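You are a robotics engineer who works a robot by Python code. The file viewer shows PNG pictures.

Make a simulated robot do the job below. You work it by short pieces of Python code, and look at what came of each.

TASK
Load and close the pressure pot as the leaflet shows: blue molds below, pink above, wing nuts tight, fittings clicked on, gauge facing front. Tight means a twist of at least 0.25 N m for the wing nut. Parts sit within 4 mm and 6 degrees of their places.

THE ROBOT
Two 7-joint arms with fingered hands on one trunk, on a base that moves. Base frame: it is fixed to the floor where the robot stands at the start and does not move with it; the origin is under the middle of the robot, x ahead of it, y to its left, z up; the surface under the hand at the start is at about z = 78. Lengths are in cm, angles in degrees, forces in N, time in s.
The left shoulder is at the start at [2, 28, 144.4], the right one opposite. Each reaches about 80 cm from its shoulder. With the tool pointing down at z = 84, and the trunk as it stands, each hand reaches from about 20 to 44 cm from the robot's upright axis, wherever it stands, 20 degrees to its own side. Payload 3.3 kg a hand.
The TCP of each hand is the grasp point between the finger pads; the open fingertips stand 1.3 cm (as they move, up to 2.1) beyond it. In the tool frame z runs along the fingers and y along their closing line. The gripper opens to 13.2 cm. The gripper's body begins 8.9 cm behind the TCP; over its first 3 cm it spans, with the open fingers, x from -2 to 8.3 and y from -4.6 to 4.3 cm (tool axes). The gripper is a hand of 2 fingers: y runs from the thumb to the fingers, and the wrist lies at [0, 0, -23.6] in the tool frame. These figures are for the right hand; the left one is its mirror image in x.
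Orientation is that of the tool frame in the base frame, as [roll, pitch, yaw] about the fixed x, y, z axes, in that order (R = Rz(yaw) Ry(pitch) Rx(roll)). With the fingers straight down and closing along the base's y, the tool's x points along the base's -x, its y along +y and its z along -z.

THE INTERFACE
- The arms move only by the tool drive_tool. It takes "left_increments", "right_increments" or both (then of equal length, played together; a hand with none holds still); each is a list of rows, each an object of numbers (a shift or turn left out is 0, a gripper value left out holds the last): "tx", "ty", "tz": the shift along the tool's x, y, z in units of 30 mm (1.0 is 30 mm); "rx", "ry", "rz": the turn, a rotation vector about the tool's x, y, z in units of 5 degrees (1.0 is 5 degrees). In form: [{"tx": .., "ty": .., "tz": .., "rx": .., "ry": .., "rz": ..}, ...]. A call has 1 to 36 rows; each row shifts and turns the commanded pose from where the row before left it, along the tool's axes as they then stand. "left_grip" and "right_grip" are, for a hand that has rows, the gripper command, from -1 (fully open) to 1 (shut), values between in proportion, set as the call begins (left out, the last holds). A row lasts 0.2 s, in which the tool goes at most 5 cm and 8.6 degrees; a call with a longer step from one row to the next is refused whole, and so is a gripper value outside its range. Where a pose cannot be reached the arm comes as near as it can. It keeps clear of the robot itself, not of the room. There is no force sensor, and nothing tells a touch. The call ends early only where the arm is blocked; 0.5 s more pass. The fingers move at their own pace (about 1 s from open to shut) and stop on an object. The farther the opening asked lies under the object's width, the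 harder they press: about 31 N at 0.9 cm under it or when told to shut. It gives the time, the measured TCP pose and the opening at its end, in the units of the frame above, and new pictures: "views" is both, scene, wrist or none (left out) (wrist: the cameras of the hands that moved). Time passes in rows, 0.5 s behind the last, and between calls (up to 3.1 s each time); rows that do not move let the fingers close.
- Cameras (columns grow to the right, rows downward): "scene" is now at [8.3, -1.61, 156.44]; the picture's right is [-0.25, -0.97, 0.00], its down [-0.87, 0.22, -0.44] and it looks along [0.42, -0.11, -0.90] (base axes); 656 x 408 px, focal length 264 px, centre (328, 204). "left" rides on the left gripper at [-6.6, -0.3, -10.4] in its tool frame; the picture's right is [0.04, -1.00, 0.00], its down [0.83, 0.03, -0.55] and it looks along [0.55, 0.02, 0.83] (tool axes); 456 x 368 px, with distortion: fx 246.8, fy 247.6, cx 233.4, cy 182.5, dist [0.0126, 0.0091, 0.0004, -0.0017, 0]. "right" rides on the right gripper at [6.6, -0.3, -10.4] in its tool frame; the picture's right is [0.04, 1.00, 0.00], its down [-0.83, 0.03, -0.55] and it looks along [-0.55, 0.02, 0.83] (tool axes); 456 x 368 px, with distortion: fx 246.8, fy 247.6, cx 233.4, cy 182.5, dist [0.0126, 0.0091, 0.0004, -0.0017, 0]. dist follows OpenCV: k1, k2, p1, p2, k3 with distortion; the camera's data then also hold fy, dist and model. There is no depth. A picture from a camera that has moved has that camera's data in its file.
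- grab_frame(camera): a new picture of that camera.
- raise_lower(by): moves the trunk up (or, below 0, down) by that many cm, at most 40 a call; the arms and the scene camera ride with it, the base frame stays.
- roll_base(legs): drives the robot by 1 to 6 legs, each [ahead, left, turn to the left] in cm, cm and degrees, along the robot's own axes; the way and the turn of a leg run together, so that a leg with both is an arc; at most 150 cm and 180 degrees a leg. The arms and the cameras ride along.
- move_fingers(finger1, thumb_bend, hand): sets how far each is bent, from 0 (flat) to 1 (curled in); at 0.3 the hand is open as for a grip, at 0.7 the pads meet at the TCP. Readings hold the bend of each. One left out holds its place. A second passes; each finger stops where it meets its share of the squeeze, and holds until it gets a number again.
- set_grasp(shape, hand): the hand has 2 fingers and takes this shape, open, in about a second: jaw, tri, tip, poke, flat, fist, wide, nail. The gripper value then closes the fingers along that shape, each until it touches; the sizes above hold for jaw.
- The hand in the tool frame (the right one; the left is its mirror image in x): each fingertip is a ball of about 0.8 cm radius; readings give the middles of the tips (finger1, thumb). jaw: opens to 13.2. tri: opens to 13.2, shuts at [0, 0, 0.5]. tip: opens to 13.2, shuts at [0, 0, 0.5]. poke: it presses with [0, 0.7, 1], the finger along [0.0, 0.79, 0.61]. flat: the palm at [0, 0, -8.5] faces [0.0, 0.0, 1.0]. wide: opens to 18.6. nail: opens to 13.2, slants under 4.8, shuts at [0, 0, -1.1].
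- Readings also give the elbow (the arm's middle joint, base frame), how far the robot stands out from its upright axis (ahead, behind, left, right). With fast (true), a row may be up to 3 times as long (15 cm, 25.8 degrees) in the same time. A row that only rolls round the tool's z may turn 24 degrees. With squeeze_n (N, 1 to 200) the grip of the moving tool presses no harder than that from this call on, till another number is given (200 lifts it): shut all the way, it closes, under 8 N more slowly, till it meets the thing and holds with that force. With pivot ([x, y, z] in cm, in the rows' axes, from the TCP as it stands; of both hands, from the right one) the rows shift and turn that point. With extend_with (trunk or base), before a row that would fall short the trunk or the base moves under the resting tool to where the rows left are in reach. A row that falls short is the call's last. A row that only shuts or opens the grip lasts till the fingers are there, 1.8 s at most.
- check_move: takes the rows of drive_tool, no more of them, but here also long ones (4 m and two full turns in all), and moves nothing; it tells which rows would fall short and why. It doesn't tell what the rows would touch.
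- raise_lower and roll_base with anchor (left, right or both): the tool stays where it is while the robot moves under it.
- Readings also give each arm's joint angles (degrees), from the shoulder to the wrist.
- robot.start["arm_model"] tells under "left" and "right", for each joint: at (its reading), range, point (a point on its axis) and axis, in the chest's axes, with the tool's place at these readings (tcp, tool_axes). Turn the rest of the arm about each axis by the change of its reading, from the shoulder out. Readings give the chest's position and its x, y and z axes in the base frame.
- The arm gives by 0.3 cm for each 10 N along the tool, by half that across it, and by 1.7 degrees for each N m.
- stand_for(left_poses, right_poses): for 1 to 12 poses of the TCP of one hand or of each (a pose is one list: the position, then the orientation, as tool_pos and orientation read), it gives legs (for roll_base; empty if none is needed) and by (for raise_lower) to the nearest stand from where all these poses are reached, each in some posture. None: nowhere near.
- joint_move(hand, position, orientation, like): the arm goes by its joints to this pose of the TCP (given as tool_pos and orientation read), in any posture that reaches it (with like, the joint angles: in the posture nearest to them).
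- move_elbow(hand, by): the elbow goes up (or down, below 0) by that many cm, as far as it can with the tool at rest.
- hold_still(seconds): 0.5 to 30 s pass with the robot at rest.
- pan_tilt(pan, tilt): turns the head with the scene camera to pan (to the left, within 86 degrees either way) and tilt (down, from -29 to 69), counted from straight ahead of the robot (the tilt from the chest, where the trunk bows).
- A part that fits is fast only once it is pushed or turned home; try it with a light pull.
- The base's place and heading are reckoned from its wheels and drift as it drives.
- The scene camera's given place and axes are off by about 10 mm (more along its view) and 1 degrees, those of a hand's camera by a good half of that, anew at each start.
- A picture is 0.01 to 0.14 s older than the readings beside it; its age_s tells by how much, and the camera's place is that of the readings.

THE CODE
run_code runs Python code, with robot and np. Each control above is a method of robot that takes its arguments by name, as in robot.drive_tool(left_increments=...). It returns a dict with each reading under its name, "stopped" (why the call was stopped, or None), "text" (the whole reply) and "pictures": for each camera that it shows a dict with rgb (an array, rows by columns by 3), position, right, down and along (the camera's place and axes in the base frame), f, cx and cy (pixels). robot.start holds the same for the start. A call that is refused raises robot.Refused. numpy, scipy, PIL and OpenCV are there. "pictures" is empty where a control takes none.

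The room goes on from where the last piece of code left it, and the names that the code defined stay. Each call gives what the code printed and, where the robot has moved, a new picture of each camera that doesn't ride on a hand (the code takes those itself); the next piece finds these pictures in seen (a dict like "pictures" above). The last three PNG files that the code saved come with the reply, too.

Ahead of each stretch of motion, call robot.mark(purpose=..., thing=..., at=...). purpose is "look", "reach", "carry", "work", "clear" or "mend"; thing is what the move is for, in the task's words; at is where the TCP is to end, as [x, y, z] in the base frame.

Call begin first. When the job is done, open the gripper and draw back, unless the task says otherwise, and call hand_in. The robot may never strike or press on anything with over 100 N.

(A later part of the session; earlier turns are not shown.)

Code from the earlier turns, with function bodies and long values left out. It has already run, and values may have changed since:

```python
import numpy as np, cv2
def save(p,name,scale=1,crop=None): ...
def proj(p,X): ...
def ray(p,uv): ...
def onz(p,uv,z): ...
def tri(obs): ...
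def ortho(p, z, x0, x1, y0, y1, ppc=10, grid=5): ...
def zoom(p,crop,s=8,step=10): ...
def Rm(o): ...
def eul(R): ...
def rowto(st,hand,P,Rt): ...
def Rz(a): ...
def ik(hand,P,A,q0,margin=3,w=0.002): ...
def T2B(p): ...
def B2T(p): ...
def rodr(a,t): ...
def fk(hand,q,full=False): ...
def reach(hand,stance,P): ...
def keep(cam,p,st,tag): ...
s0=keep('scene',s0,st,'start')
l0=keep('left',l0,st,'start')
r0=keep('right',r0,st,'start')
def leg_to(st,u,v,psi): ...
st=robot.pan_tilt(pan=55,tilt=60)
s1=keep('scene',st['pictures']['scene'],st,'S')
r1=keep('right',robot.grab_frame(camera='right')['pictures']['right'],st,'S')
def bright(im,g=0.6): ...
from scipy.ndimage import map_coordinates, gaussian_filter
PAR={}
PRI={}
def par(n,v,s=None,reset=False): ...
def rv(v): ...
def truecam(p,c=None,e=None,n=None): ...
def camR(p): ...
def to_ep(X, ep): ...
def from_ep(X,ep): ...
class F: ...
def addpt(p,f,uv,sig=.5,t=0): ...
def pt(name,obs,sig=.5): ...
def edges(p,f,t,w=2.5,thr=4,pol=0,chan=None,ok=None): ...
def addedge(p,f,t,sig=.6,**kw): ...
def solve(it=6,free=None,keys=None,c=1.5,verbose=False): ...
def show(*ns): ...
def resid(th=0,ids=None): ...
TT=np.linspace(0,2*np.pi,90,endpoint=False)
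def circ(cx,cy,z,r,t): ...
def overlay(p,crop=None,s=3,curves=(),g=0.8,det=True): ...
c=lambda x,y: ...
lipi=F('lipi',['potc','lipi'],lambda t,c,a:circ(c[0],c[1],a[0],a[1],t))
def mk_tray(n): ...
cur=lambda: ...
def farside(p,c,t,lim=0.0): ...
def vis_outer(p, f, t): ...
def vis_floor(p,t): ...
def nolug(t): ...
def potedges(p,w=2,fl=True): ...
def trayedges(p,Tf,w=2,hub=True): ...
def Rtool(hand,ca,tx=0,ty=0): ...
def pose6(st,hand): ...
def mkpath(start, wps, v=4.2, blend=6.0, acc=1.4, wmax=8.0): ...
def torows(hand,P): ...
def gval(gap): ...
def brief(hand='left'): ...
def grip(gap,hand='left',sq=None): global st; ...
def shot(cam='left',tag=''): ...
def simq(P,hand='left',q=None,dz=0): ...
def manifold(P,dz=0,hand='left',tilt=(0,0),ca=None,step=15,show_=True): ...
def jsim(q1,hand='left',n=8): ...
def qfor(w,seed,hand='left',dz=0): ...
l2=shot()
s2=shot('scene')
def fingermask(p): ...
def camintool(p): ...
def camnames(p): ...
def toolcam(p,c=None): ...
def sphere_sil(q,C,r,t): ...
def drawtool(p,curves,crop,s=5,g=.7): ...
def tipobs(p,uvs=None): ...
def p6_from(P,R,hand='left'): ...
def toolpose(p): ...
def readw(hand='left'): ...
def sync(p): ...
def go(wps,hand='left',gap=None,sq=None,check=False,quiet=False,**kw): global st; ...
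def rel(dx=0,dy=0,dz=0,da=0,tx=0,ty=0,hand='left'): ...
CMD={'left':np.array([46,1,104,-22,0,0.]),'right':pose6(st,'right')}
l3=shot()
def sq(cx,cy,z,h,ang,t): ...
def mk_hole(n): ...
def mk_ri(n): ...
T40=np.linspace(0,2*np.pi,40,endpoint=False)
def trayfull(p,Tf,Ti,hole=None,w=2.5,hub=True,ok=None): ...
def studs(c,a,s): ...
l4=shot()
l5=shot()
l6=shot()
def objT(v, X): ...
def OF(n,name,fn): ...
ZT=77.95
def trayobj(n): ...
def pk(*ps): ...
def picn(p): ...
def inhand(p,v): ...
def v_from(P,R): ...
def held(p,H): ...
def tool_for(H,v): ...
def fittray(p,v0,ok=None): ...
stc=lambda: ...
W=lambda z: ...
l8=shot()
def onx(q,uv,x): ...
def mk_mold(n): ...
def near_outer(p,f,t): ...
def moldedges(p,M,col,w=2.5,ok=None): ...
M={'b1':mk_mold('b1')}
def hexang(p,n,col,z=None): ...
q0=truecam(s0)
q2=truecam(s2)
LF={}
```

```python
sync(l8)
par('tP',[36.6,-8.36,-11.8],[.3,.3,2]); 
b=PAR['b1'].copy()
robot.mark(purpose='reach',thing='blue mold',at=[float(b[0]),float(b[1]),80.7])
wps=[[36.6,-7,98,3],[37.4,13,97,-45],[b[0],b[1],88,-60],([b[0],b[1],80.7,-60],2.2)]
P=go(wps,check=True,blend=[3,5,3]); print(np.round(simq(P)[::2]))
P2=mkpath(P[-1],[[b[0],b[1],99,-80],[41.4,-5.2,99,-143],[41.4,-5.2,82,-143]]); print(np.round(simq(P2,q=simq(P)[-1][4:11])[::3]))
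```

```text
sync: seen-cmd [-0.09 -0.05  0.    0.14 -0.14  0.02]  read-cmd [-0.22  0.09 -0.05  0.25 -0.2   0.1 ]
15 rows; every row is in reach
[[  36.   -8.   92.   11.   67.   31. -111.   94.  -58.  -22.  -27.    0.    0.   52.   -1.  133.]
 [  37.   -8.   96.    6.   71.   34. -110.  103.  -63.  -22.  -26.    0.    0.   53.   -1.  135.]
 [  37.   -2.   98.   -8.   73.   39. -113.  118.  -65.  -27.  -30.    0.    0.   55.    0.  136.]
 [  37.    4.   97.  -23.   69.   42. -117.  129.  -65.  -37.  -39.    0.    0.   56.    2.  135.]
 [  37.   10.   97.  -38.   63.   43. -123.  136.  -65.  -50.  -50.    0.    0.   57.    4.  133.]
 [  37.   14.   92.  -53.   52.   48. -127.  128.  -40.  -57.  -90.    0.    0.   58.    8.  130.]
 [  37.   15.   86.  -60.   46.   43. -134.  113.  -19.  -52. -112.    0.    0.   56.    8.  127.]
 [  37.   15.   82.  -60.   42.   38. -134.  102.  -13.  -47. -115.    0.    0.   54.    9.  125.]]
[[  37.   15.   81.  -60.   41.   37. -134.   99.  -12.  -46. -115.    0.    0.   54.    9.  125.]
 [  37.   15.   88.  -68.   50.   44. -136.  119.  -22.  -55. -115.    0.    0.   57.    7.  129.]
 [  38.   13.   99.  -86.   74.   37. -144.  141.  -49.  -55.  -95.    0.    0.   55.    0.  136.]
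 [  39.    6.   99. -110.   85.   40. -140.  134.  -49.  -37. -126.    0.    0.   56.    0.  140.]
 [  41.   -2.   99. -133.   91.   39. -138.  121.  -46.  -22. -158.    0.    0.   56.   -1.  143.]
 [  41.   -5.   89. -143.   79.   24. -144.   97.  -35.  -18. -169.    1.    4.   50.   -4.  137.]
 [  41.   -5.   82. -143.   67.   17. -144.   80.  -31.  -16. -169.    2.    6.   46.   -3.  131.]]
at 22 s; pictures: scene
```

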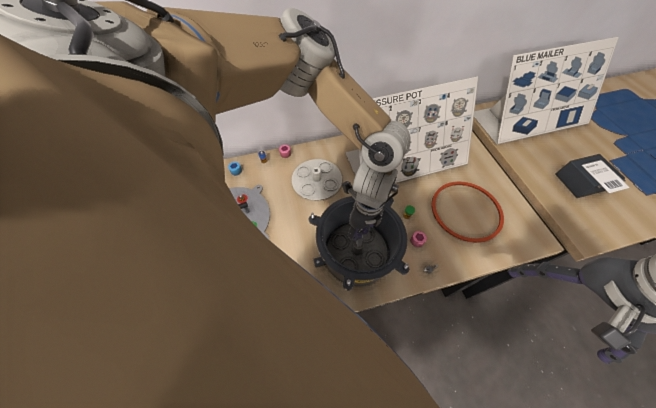

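```python
for dz in (0,-12,-22):
    for z in (82,97): manifold([41.4,-5.2,z],dz,step=20)
```

```text
[41.4, -5.2, 82] 0 
 [[  65   22 -145   77  -23  -11   38   49   -2  131]
 [  57   30 -125   75  -34  -16   51   51    1  129]
 [  48   34 -105   73  -42  -22   63   52    4  127]
 [  38   35  -85   72  -48  -29   75   52    7  125]
 [  28   34  -65   71  -53  -38   86   52   10  123]
 [  18   30  -45   70  -55  -47  100   50   13  120]
 [   9   24  -25   71  -53  -58  117   47   15  118]
 [   1   12   -5   74  -38  -70  147   42   18  116]
 [   3  -14   15   74   41  -68 -118   30   15  116]
 [  62  -21  135   76   31  -14  -24   31   -4  130]]
[41.4, -5.2, 97] 0 
 [[  92   33 -145  112  -38  -15   28   54   -3  143]
 [  81   42 -125  110  -53  -19   34   57    1  140]
 [  69   46 -105  109  -65  -24   38   58    3  136]
 [  55   47  -85  108  -76  -28   42   58    5  132]
 [   0   18  -25  110   54 -111 -146   44   19  117]
 [  -5    6   -5  113   17 -108 -161   39   21  115]
 [  -4   -8   15  112  -22 -108 -177   33   19  116]
 [   4  -19   35  110  -57 -111  169   29   15  117]]
[41.4, -5.2, 82] -12 
 [[  87   31 -145  106  -35  -16   30   53   -3  129]
 [  76   40 -125  105  -49  -20   38   56    1  125]
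 [  64   45 -105  103  -61  -25   44   57    3  122]
 [  51   46  -85  102  -71  -30   49   57    6  119]
 [  39   44  -65  100  -81  -36   53   56    8  116]
 [   1   15  -25  103   63 -105 -135   42   19  104]
 [  -6    4   -5  107   20 -101 -157   38   21  103]
 [  -5   -6   15  107  -25 -101  179   33   20  103]
 [   4  -15   35  102  -67 -106  157   30   16  104]]
[41.4, -5.2, 97] -12 
 [[ 116   36 -145  129  -47   -5   18   55    0  141]
 [ 104   45 -125  128  -64   -7   20   58    2  137]
 [  91   50 -105  128  -78   -9   21   59    3  132]
 [ -64  144   35  129  -47   -5   18   55    0  141]]
[41.4, -5.2, 82] -22 
 [[ 106   35 -145  123  -44  -11   22   55   -1  127]
 [  94   44 -125  122  -61  -14   25   58    1  123]
 [  81   49 -105  121  -74  -16   27   59    3  118]]
[41.4, -5.2, 97] -22 
 [[ 139   37 -145  135  -50   13   14   54    5  139]
 [ 126   46 -125  135  -68   12   14   58    5  134]
 [ 112   50 -105  135  -82   12   15   59    4  130]
 [ -41  143   35  135  -50   13   14   54    5  139]
 [ -54  134   55  135  -68   12   14   58    5  134]]
at 22 s; pictures: none, as the robot has not moved
```

```python
wps=[[36.6,-7,98,5],[37.4,13,97,-35],[b[0],b[1],88,-45],([b[0],b[1],80.7,-45],2.2)]
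go(wps,gap=5.8,blend=[3,5,3])
l9=shot()
def fitmold(p,c0,col,zb=None,free_z=False,ok=None,w0=5):
    # a mold as a free object, seen in picture p
    n='m%d'%p['id']; par(n,c0,[1,1,.5 if free_z else .02,.01,4 if free_z else .01,4 if free_z else .01],reset=True)
    h=PAR['mold'][0]-PAR['zt'][0]; r=PAR['mold'][1]
    Mo=(OF(n,'top',lambda t:circ(0,0,h,r,t)),OF(n,'bot',lambda t:circ(0,0,0,r,t)))
    for w in (w0,3,2):
        moldedges(p,Mo,col,w,ok); solve(3,free=[n],keys=pk(p))
    return PAR[n].copy(),Mo
v,Mo=fitmold(l9,np.r_[b,PAR['zt'],0,0,0],'b'); print(v,inhand(l9,v)[0],p6_from(*toolpose(l9)))
save(overlay(l9,(60,60,400,300),4,curves=[Mo[0](TT),Mo[1](TT)]),'a.png')
```

```text
t=25.7 left [ 37.3   14.76  80.82 -45.1    0.28   0.14] gap 5.83 tips [[0.01, 3.75, 0.46], [-0.01, -3.78, 0.41]] q [35.3, 41.0, -125.0, 99.7, -14.3, -47.4, -106.6] elbow [54.95, 11.09, 124.1] chest z 144.29 
   rows 13 read-cmd [-0.16 -0.21  0.12 -0.1   0.28  0.14]
[37.54 14.93 78.09  0.    0.   -0.  ] [-0.03  0.16  2.63] [ 37.41  14.84  80.72 -45.3    0.04   0.07]
at 26 s; pictures: scene, a.png
```

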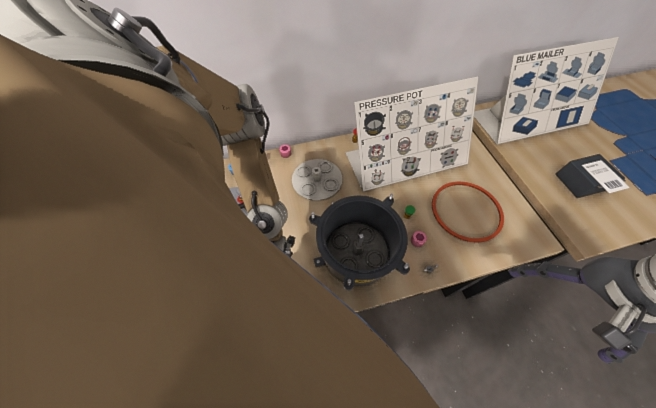

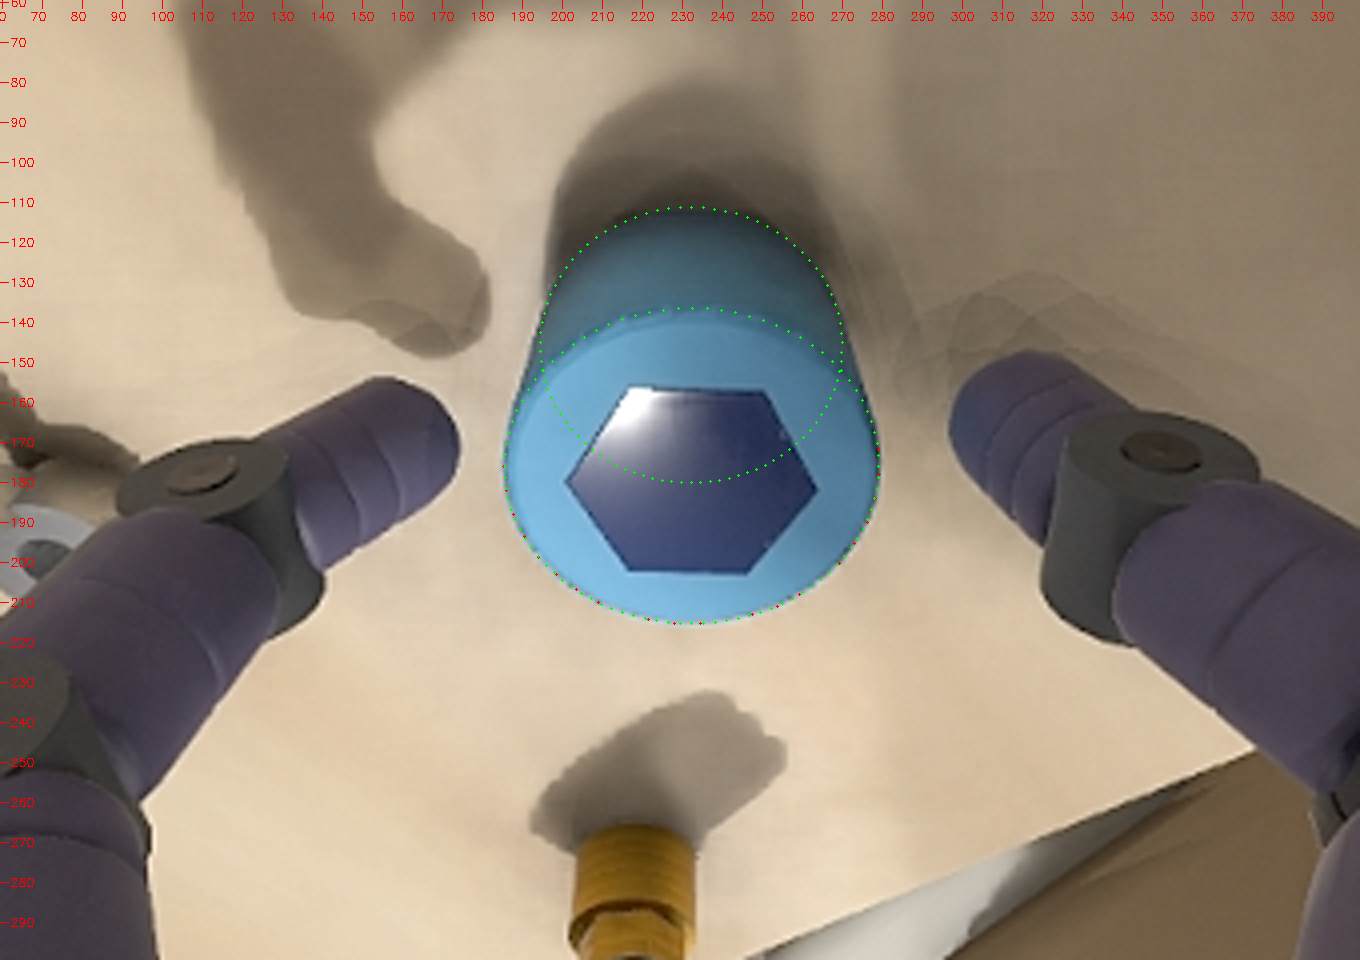

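```python
def hexp(z,R,t):
    t=np.asarray(t,float); k=np.floor(t); s=t-k; a0=k*np.pi/3; a1=a0+np.pi/3
    return np.stack([R*((1-s)*np.cos(a0)+s*np.cos(a1)),R*((1-s)*np.sin(a0)+s*np.sin(a1)),z+0*t],-1)
TH=np.concatenate([k+np.linspace(.15,.85,7) for k in range(6)])
C=onz(truecam(l9),np.array([(200.7,180),(216.5,156.5),(250.5,157.3),(264,181.7),(246,203),(216.5,202)]),PAR['mold'][0]); print(C.mean(0),np.linalg.norm(C-C.mean(0),axis=1))
HEXR=float(np.linalg.norm(C-C.mean(0),axis=1).mean()); MH=PAR['mold'][0]-PAR['zt'][0]; MR=PAR['mold'][1]
def moldobj(n): return (OF(n,'top',lambda t:circ(0,0,MH,MR,t)),OF(n,'bot',lambda t:circ(0,0,0,MR,t)),OF(n,'hex',lambda t:hexp(MH,HEXR,t)))
def hexang2(p,v):
    a=np.radians(np.arange(0,360,3)); r=np.linspace(.9,1.6,15); v=np.r_[v[:3],0,v[4:]]
    X=objT(v,np.stack([r[None]*np.cos(a)[:,None],r[None]*np.sin(a)[:,None],np.full((len(a),len(r)),MH)],-1)); uv=proj(truecam(p),X)
    g=map_coordinates(p['rgb'][...,1].astype(float),[uv[...,1],uv[...,0]],order=1).mean(1); return np.degrees(np.angle((-g*np.exp(6j*a)).mean()))/6
def fitmold(p,c0,col,free=False,ok=None,w0=5,tag='',sz=.02):
    n='m%d%s'%(p['id'],tag); par(n,c0,[1,1,.3 if free else sz,30,3 if free else .01,3 if free else .01],reset=True); Mo=moldobj(n)
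    ks=lambda:[k for k in pk(p) if k[1].startswith(n)]
    for w in (w0,w0*.7):
        moldedges(p,Mo,col,w,ok); solve(3,free=[n],keys=ks())
    PAR[n][3]=hexang2(p,PAR[n]); PRI[n][0][3]=PAR[n][3]
    for w in (3,2):
        moldedges(p,Mo,col,w,ok); addedge(p,Mo[2],TH,w=w,thr=8,pol=1,chan=[0,1,0],ok=ok); solve(3,free=[n],keys=ks())
    return PAR[n].copy(),Mo
def mcur(Mo): return [Mo[0](TT),Mo[1](TT),Mo[2](TH)]
v,Mo=fitmold(l9,np.r_[b,PAR['zt'],0,0,0],'b'); print(v); resid(0,[l9['id']])
H=inhand(l9,v)
grip(0,sq=15)
l10=shot(); H0=(H[0]*[1,0,1],H[1]); v,Mo=fitmold(l10,held(l10,H0),'b',free=True); print(v,inhand(l10,v)[0])
save(overlay(l10,(60,60,400,300),4,curves=mcur(Mo)),'a.png')
```

```text
[37.51 14.98 81.16] [1.39 1.38 1.39 1.39 1.39 1.38]
[ 37.52  14.96  78.09 -20.46  -0.    -0.  ]
(15, 'm15top', 'e') 23 med|r| 0.39 mean 0.30
(15, 'm15hex', 'e') 42 med|r| 0.31 mean -0.29
t=27.2 left [ 37.32  14.76  80.83 -45.     0.14   0.14] gap 3.75 tips [[0.02, 2.63, 0.46], [-0.01, -2.62, 0.39]] q [35.3, 41.0, -125.0, 99.8, -14.2, -47.5, -106.6] elbow [54.68, 11.14, 124.24] chest z 144.29 
[ 37.53  14.84  78.2  -19.48  -0.22  -1.25] [-0.07  0.08  2.53]
at 27 s; pictures: scene, a.png
```

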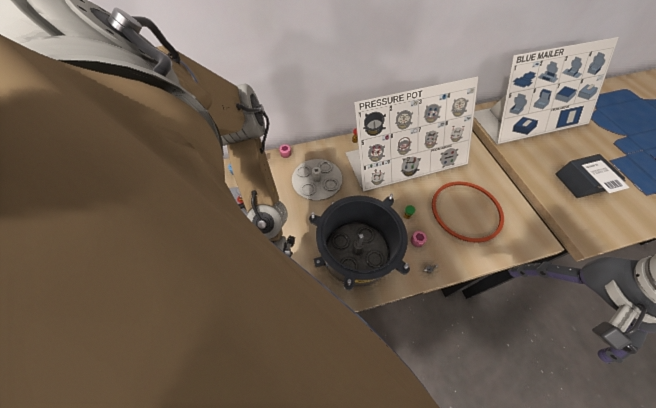

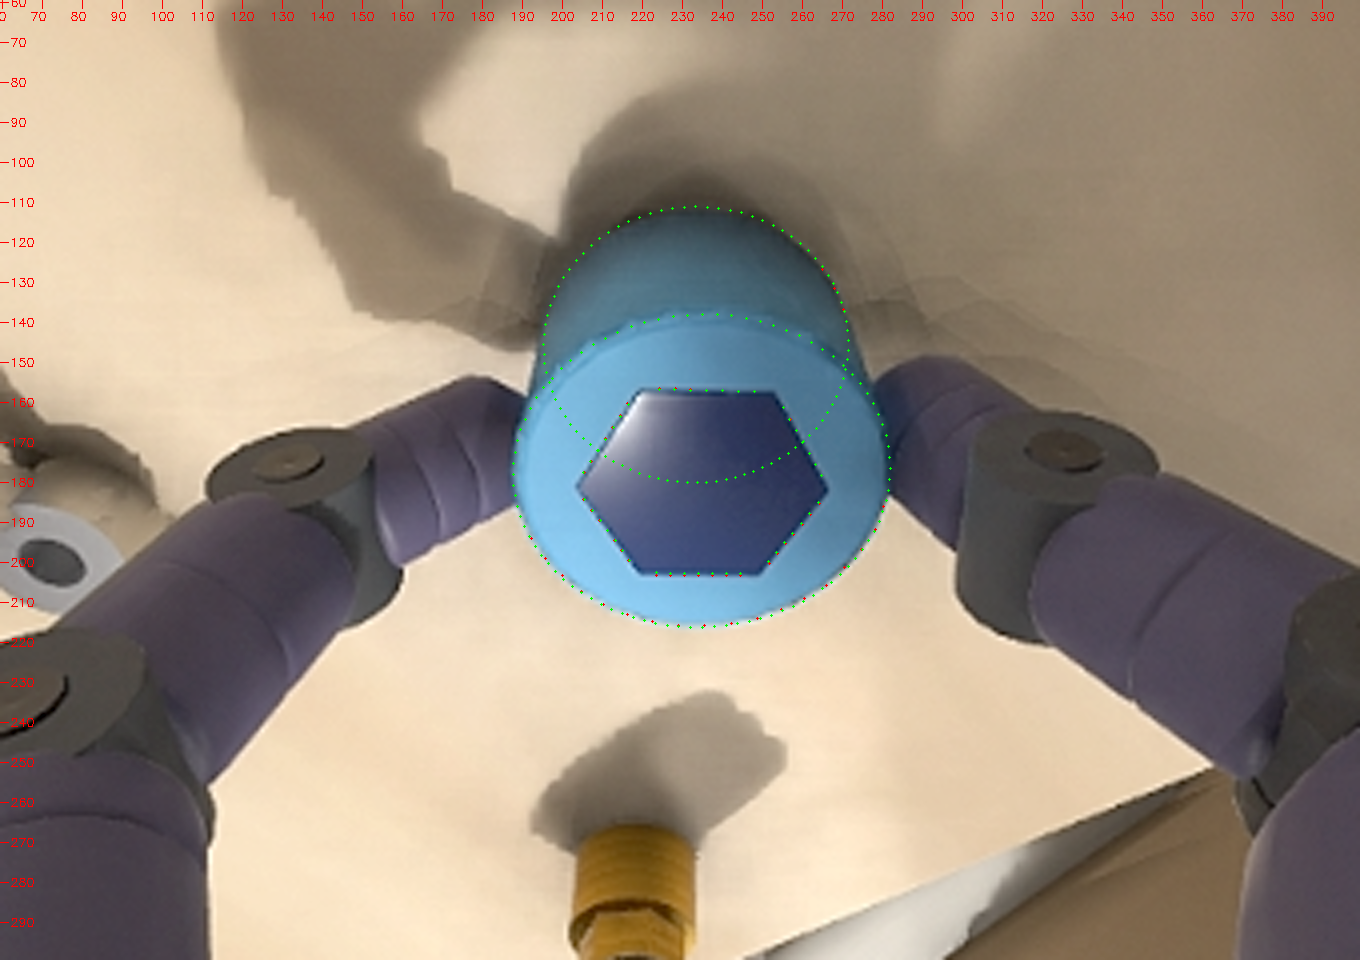

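```python
v,Mo=fitmold(l10,np.r_[v[:2],PAR['zt'],0,0,0],'b'); H=inhand(l10,v); print(v,H[0]); sync(l10)
# lower tray as it lies in the pot
TL=PAR['o%d'%l8['id']].copy(); TL[3]+=90; TL[4:]=0; print(TL)
def ringpos(T,i): a=np.radians(T[3]+45+90*i); return T[:2]+PAR['tring'][1]*np.array([np.cos(a),np.sin(a)])
def seatz(T): return T[2]+PAR['tdisc'][0]-ZT
def mold_tool(H,xy,zb,ca):
    # tool pose that stands the held mold upright at xy with its bottom at zb, camera azimuth ca
    w=tool_for(H,[xy[0],xy[1],zb,0,0,0]); d=ca-w[3]; w=tool_for(H,[xy[0],xy[1],zb,d,0,0]); w[3]=ca+(w[3]-ca+180)%360-180; return w
r=ringpos(TL,1); zs=seatz(TL); ca=TL[3]+45+90-180
W=lambda z:mold_tool(H,r,z,ca); print(W(zs))
robot.mark(purpose='carry',thing='blue mold',at=[float(x) for x in W(zs)[:3]])
go([[CMD['left'][0],CMD['left'][1]-.5,97.5,-47],W(94.9),(W(zs+1.5),2.6)],blend=[4,2.5])
l11=shot(); save(overlay(l11,curves=[lipi(TT)]+[f(TT) for f in trayobj('o%d'%l8['id'])[1]],g=.7),'a.png')
```

```text
[ 37.42  14.9   78.11 -19.34   0.    -0.  ] [0.04 0.05 2.62]
sync: seen-cmd [-0.04 -0.14  0.03 -0.26  0.01  0.06]  read-cmd [-0.14 -0.21  0.13  0.    0.14  0.14]
[ 36.6   -8.36  78.92 -11.78   0.     0.  ]
[ 33.41  -3.59  81.97 -56.78   0.02   0.06]
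t=30.6 left [ 33.34  -3.39  83.39 -56.4    0.03  -0.22] gap 3.75 tips [[0.02, 2.63, 0.46], [-0.01, -2.62, 0.39]] q [53.2, 24.8, -114.4, 84.1, -45.7, -29.1, -99.4] elbow [48.75, 0.7, 127.0] chest z 144.31 
   rows 15 read-cmd [-0.07  0.2  -0.08  0.38  0.   -0.28]
at 31 s; pictures: scene, a.png
```

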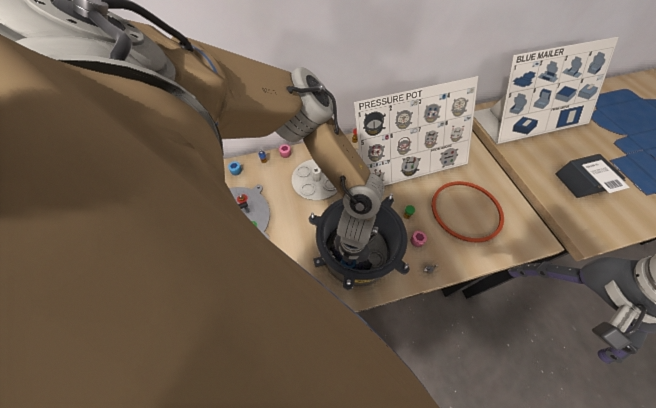

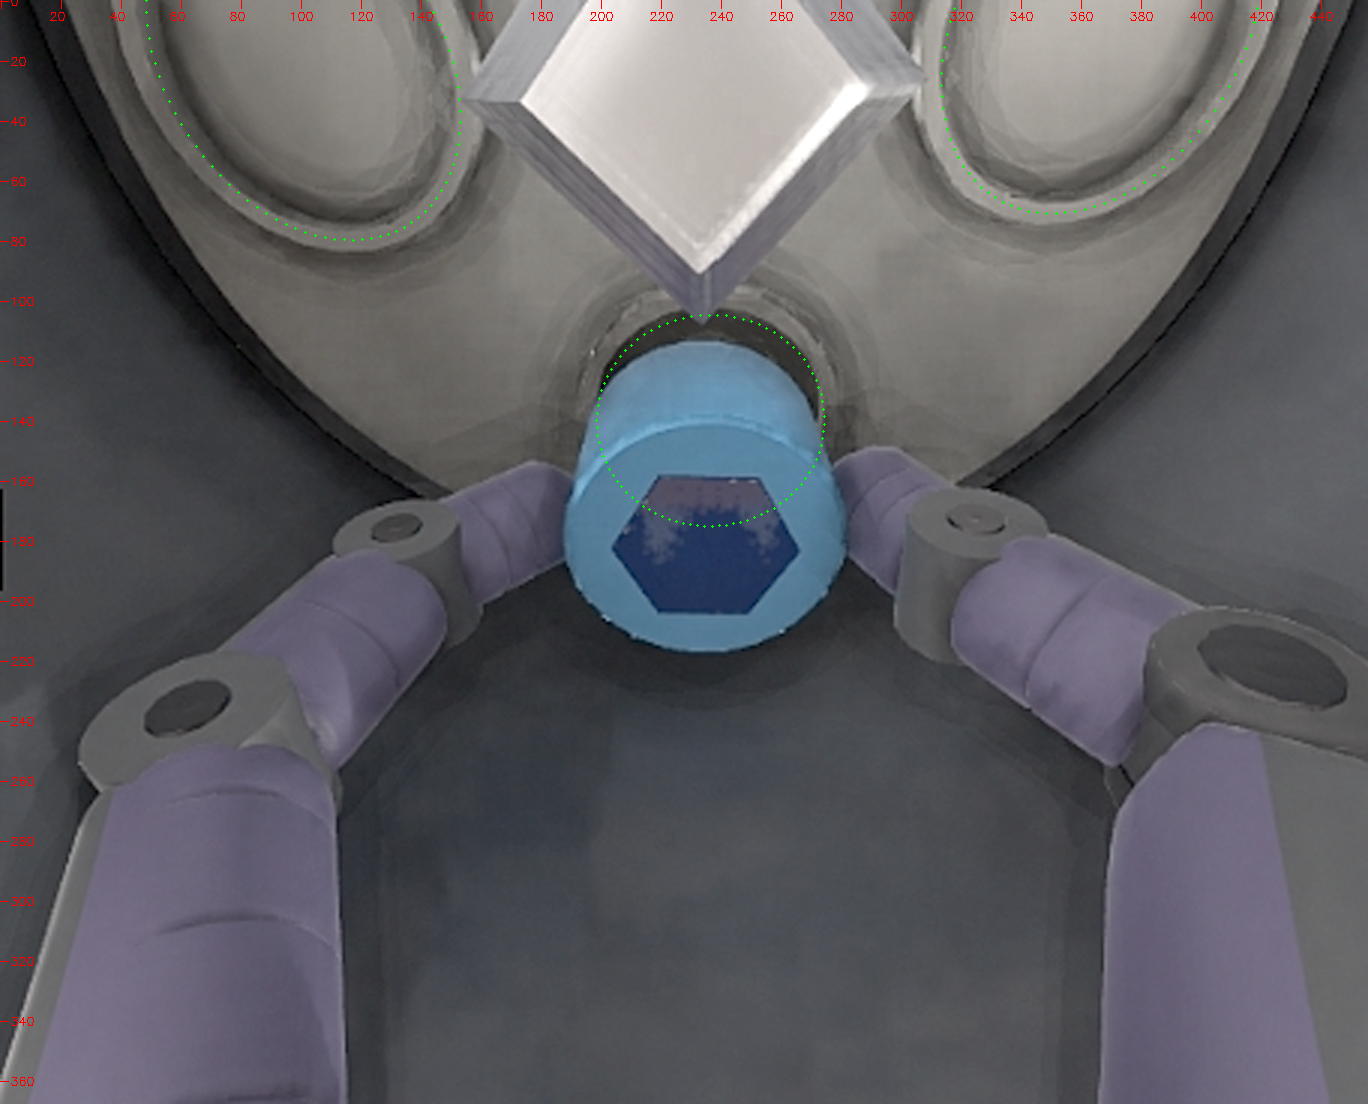

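```python
par('TL',TL,[.05,.05,.1,1,.01,.01],reset=True); OL=trayobj('TL')
def notnear(c,r): return lambda uv:np.hypot(*(uv-np.array(c)).T)>r
def ringfit(p,O,name,ok=None,ws=(4,2.5,2)):
    for w in ws:
        addedge(p,O[0][0],np.linspace(0,2*np.pi,160),w=w,thr=6,pol=-1,ok=ok)
        for f in O[0][2]: addedge(p,f,TT,w=min(w,3),thr=8,pol=-1,sig=1.2,ok=ok)
        for f in O[1]: addedge(p,f,TT,w=min(w,3),thr=8,pol=1,sig=1.2,ok=ok)
        solve(3,free=[picn(p),name],keys=[k for k in pk(p) if not k[1].startswith('m')])
def okpot(uv): return ~((np.abs(uv[:,0]-233)+np.abs(uv[:,1]-28)<86)|((np.abs(uv[:,0]-235)<52)&(uv[:,1]>118)))
def heldmold(p,H,col):
    v,Mo=fitmold(p,held(p,H),col,free=False,w0=3); return v,Mo
ringfit(l11,OL,'TL',okpot); show(picn(l11),'TL')
v,Mo=heldmold(l11,H,'b'); print('mold',v,'ring',ringpos(PAR['TL'],1),seatz(PAR['TL']),inhand(l11,v)[0],H[0])
save(overlay(l11,(20,0,456,240),3,curves=mcur(Mo)+[f(TT) for f in OL[1]],g=.7),'a.png')
```

```text
pic17        [ 0.03  0.07  0.05  0.06 -0.03 -0.02] +- [0.04 0.05 0.05 0.08 0.08 0.09]
TL           [ 36.63  -8.39  78.91 -11.78  -0.    -0.  ] +- [0.04 0.04 0.06 0.12 0.01 0.01]
mold [33.47 -3.39 80.91 29.03  0.07 -0.21] ring [33.47 -3.55] 79.34986681407047 [0.08 0.07 2.61] [0.04 0.05 2.62]
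at 31 s; pictures: a.png
```

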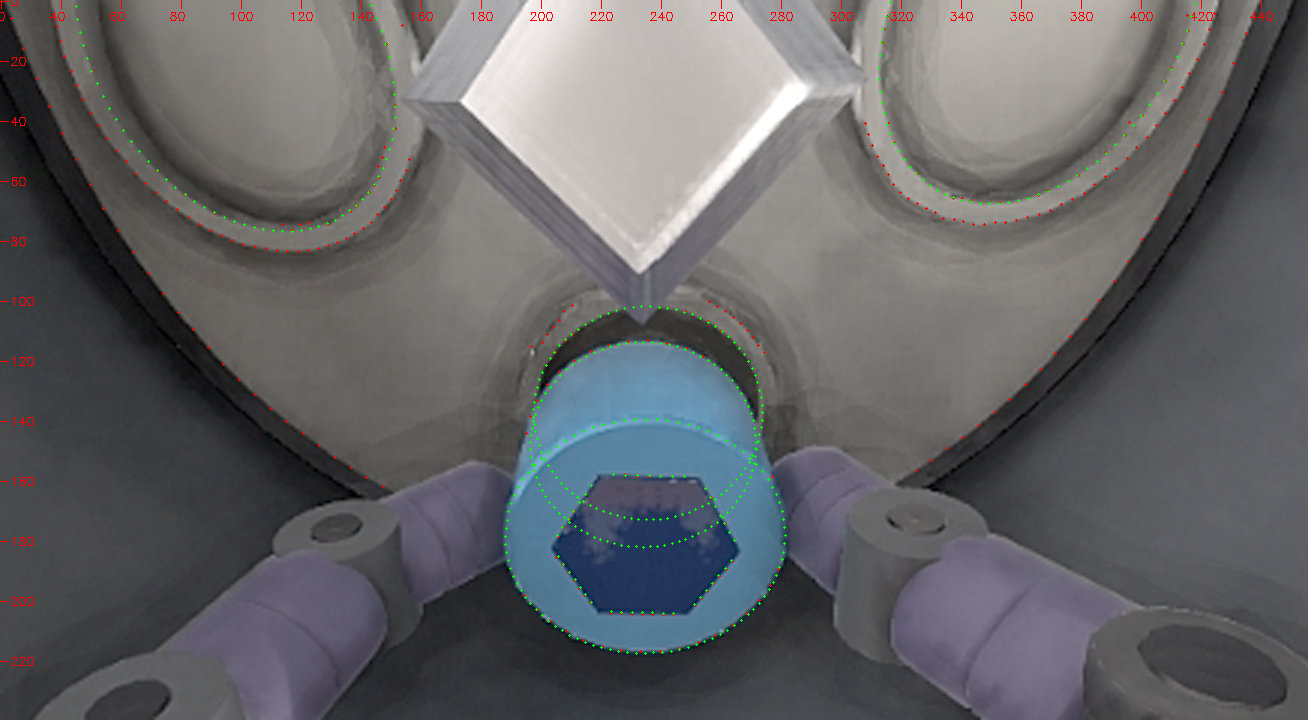

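```python
sync(l11); r=ringpos(PAR['TL'],1); d=r-v[:2]; dz=seatz(PAR['TL'])+.05-v[2]; H=inhand(l11,v)
go([(rel(d[0],d[1],-.5),.6),(rel(d[0],d[1],dz),.7)],blend=.2)
l12=shot()
okpot2=lambda uv:~((np.abs(uv[:,0]-233)<150)&(uv[:,1]<130)|((np.abs(uv[:,0]-235)<52)&(uv[:,1]>118)))
ringfit(l12,OL,'TL',okpot2); show(picn(l12),'TL')
v,Mo=heldmold(l12,H,'b'); print('mold',v,'ring',ringpos(PAR['TL'],1),seatz(PAR['TL']),inhand(l12,v)[0],H[0])
save(overlay(l12,(20,0,456,240),3,curves=mcur(Mo)+[f(TT) for f in OL[1]],g=.7),'a.png')
```

```text
sync: seen-cmd [ 0.04  0.09  0.05  0.33  0.07 -0.21]  read-cmd [-0.07  0.2  -0.08  0.38  0.   -0.28]
t=31.5 left [ 33.2   -3.64  82.06 -56.4    0.11  -0.17] gap 3.76 tips [[-0.05, 2.68, 0.47], [-0.01, -2.62, 0.39]] q [51.7, 23.2, -114.9, 79.6, -43.4, -27.6, -101.7] elbow [47.99, 0.83, 126.48] chest z 144.32 
   rows 3 read-cmd [-0.25  0.02  0.05  0.05  0.02 -0.01]
TL           [ 36.58  -8.38  78.88 -11.78  -0.    -0.  ] +- [0.04 0.04 0.06 0.17 0.01 0.01]
pic18        [-0.05  0.02 -0.01  0.03  0.02  0.01] +- [0.05 0.05 0.05 0.09 0.09 0.1 ]
mold [33.41 -3.57 79.46 29.49  0.02 -0.21] ring [33.41 -3.54] 79.31632383091879 [0.1 0.1 2.6] [0.08 0.07 2.61]
at 32 s; pictures: scene, a.png
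```

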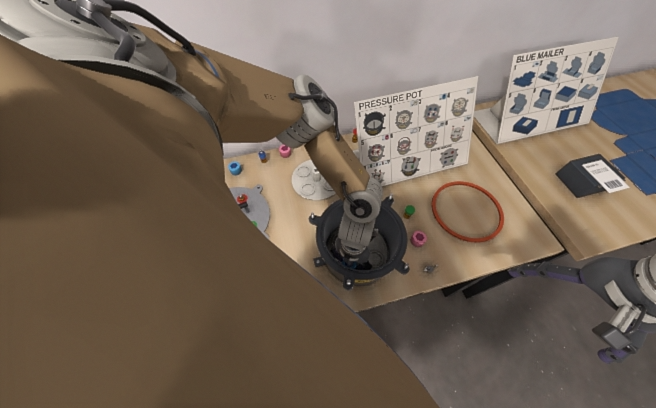

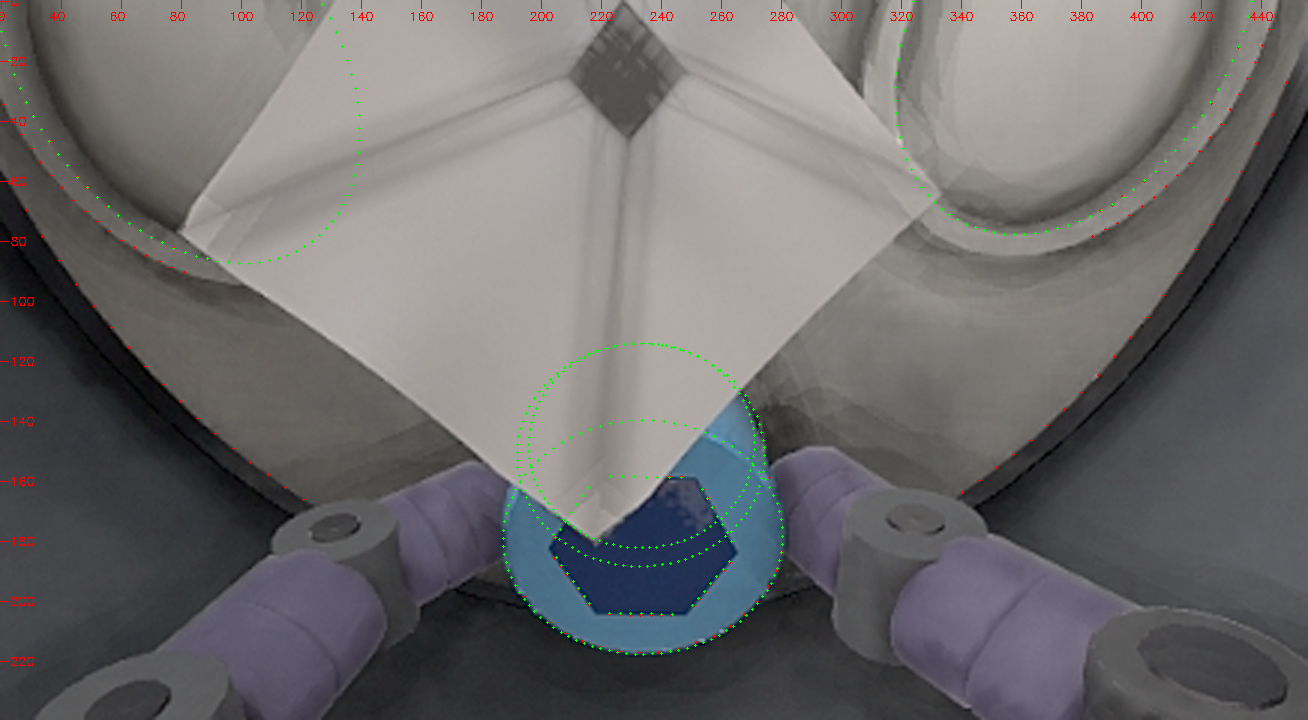

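```python
robot.mark(purpose='clear',thing='blue mold',at=[33.4,-3.6,97])
grip(4.9)
go([(rel(dz=5),2.5),rel(.5,0,15)])
l13=shot(); sync(l13)
ringfit(l13,OL,'TL',None); v,Mo=fitmold(l13,np.r_[ringpos(PAR['TL'],1),seatz(PAR['TL']),0,0,0],'b',free=True,w0=3); print('mold',v,'ring',ringpos(PAR['TL'],1),seatz(PAR['TL']))
save(overlay(l13,(100,0,360,200),5,curves=[Mo[0](T40)],g=.7,det=False),'a.png')
b2=PAR['b2t'][:2].copy()
for wps in [[[50,8,104,-55],[66,30,110,-50],[b2[0],b2[1],110,-45],[b2[0],b2[1],102.7,-45]]]:
    P=go(wps,check=True); print(np.round(simq(P)[::2]))
manifold([b2[0],b2[1],80.7],-22,step=20);
```

```text
t=32.5 left [ 33.29  -3.57  81.96 -56.4    0.06  -0.08] gap 4.77 tips [[-0.08, 3.18, 0.53], [0.03, -3.22, 0.36]] q [51.6, 23.3, -115.0, 79.6, -43.2, -27.8, -101.8] elbow [48.08, 1.23, 126.05] chest z 144.31 
t=34.2 left [ 33.98  -3.61  96.87 -56.2   -0.22  -0.03] gap 4.96 tips [[-0.08, 3.18, 0.53], [0.03, -3.22, 0.36]] q [69.4, 32.9, -108.6, 114.7, -69.2, -28.3, -74.9] elbow [52.65, -1.12, 134.6] chest z 144.32 
   rows 7 read-cmd [ 0.03  0.05 -0.14  0.25 -0.32  0.13]
sync: seen-cmd [ 0.25  0.12 -0.03  0.06 -0.36  0.12]  read-cmd [ 0.03  0.05 -0.14  0.25 -0.32  0.13]
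mold [33.51 -3.6  79.79 29.57 -0.56 -0.34] ring [33.46 -3.51] 79.40901656837674
19 rows; every row is in reach
[[  34.   -4.   97.  -56.   70.   33. -109.  114.  -69.  -28.  -76.    0.    0.   53.   -1.  135.]
 [  37.   -2.   98.  -56.   71.   40. -109.  120.  -69.  -29.  -77.    0.    0.   56.    1.  136.]
 [  43.    3.  101.  -56.   73.   57. -110.  132.  -69.  -30.  -83.    0.    0.   61.    7.  138.]
 [  49.    7.  103.  -55.   75.   78. -110.  138.  -68.  -27.  -98.    0.    0.   65.   17.  141.]
 [  54.   13.  105.  -54.   76.  101. -109.  140.  -65.  -23. -119.    0.    0.   64.   28.  144.]
 [  58.   19.  107.  -52.   75.  122. -107.  136.  -63.  -15. -141.    0.    0.   60.   37.  147.]
 [  63.   26.  109.  -51.   73.  135. -104.  126.  -62.   -5. -161.    0.    0.   56.   42.  149.]
 [  67.   33.  110.  -49.   46.  135. -110.  114.  -31.    9. -169.    0.    0.   56.   38.  157.]
 [  70.   40.  109.  -46.   38.  129. -126.   98.   -9.   21. -169.    0.    0.   58.   36.  156.]
 [  71.   41.  104.  -45.   51.  122. -140.   88.   -6.   21. -169.    0.    0.   60.   36.  151.]]
[np.float64(70.99488224091375), np.float64(41.430117590116545), 80.7] -22 
 [[  47  116 -145   87    5   20  118   61   34  128]
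 [  18  101 -145   84   38   15   98   64   28  126]
 [  84  137 -125   82  -52   10  152   54   43  123]
 [ -14   96 -125   82   50   11   91   65   26  123]
 [ -38   95 -105   81   54    9   88   65   26  123]
 [ -61   94  -85   80   56    7   86   65   25  122]
 [ 166   84   55   82   50   11   91   65   26  123]
 [ 142   85   75   81   53    9   88   65   26  123]
 [ 119   86   95   80   56    7   86   65   25  122]
 [  96   85  115   80   59    6   85   65   25  121]
 [ -10   23  115   87   -1 -112  -60   49   28   97]
 [  72   84  135   79   63    3   82   65   24  120]]
at 34 s; pictures: scene, a.png
```

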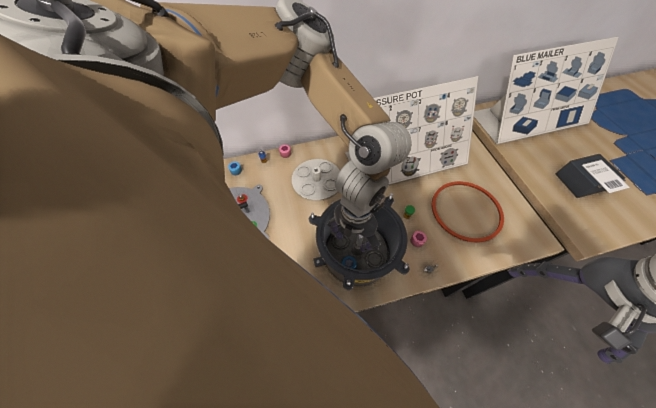

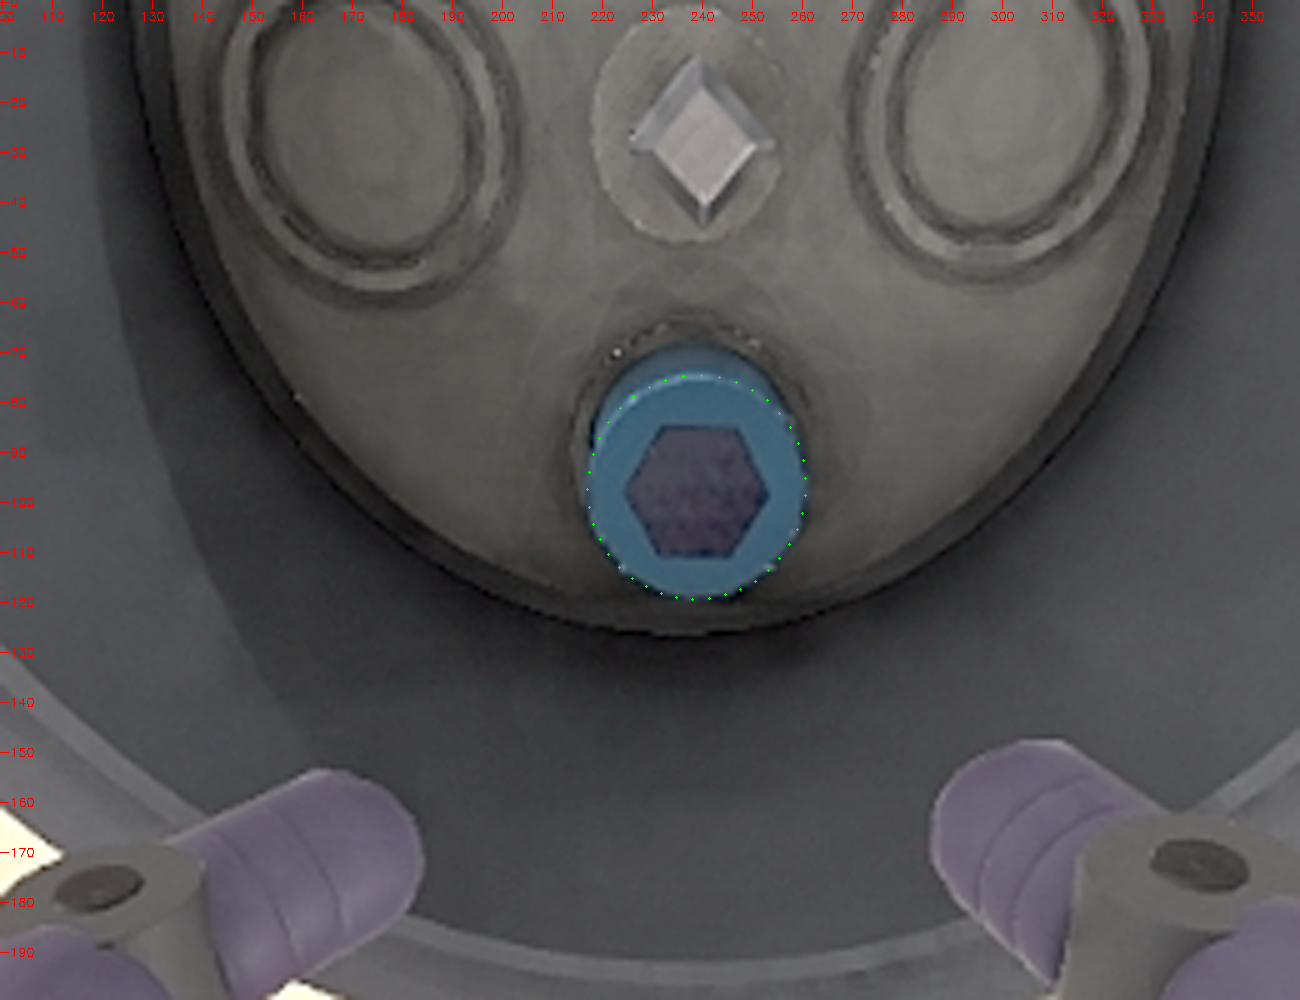

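```python
def trunk(by):
    global st
    z0=st['chest position'][2]; a=readw(); st=robot.raise_lower(by=by)
    if st['stopped']: print(st['text'])
    for h in CMD: CMD[h]=CMD[h]+[0,0,by,0,0,0]
    brief(); print('   trunk moved',st['chest position'][2]-z0,'chest',st['chest position'],st['chest axes'],'read-cmd',readw()-CMD['left'],'right',st['right_tool_pos'])
robot.mark(purpose='reach',thing='blue mold',at=[float(b2[0]),float(b2[1]),80.7])
go([[50,8,104,-35],[65,29,110,-10],[b2[0],b2[1],110,0]],gap=5.8)
l14=shot()
trunk(-22)
l15=shot()
save(overlay(l14,s=2.5) if False else overlay(l14),'a.png'); save(overlay(l15),'b.png')
```

```text
t=38.2 left [ 71.06  41.21 110.05  -0.4    0.2   -0.  ] gap 5.79 tips [[0.08, 3.7, 0.49], [-0.01, -3.64, 0.39]] q [65.0, 140.7, -113.8, 92.1, -49.3, 17.4, -144.7] elbow [53.45, 43.01, 151.77] chest z 144.22 
   rows 17 read-cmd [ 0.07 -0.22  0.05 -0.4   0.2  -0.  ]
t=41.4 left [70.85 41.25 88.17 -0.3   0.3  -0.  ] gap 5.79 tips [[0.08, 3.7, 0.49], [-0.01, -3.64, 0.39]] q [39.6, 130.9, -127.2, 95.6, -9.0, 25.0, -125.9] elbow [57.6, 36.04, 134.6] chest z 122.37 
   trunk moved -21.849999999999994 chest [8.2, 18.25, 122.37] [[0.1412, -0.9898, -0.0203], [0.99, 0.1413, -0.0024], [0.0052, -0.0197, 0.9998]] read-cmd [-0.14 -0.18  0.17 -0.3   0.3  -0.  ] right [4.26, -21.99, 90.66]
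at 41 s; pictures: scene, a.png, b.png
```

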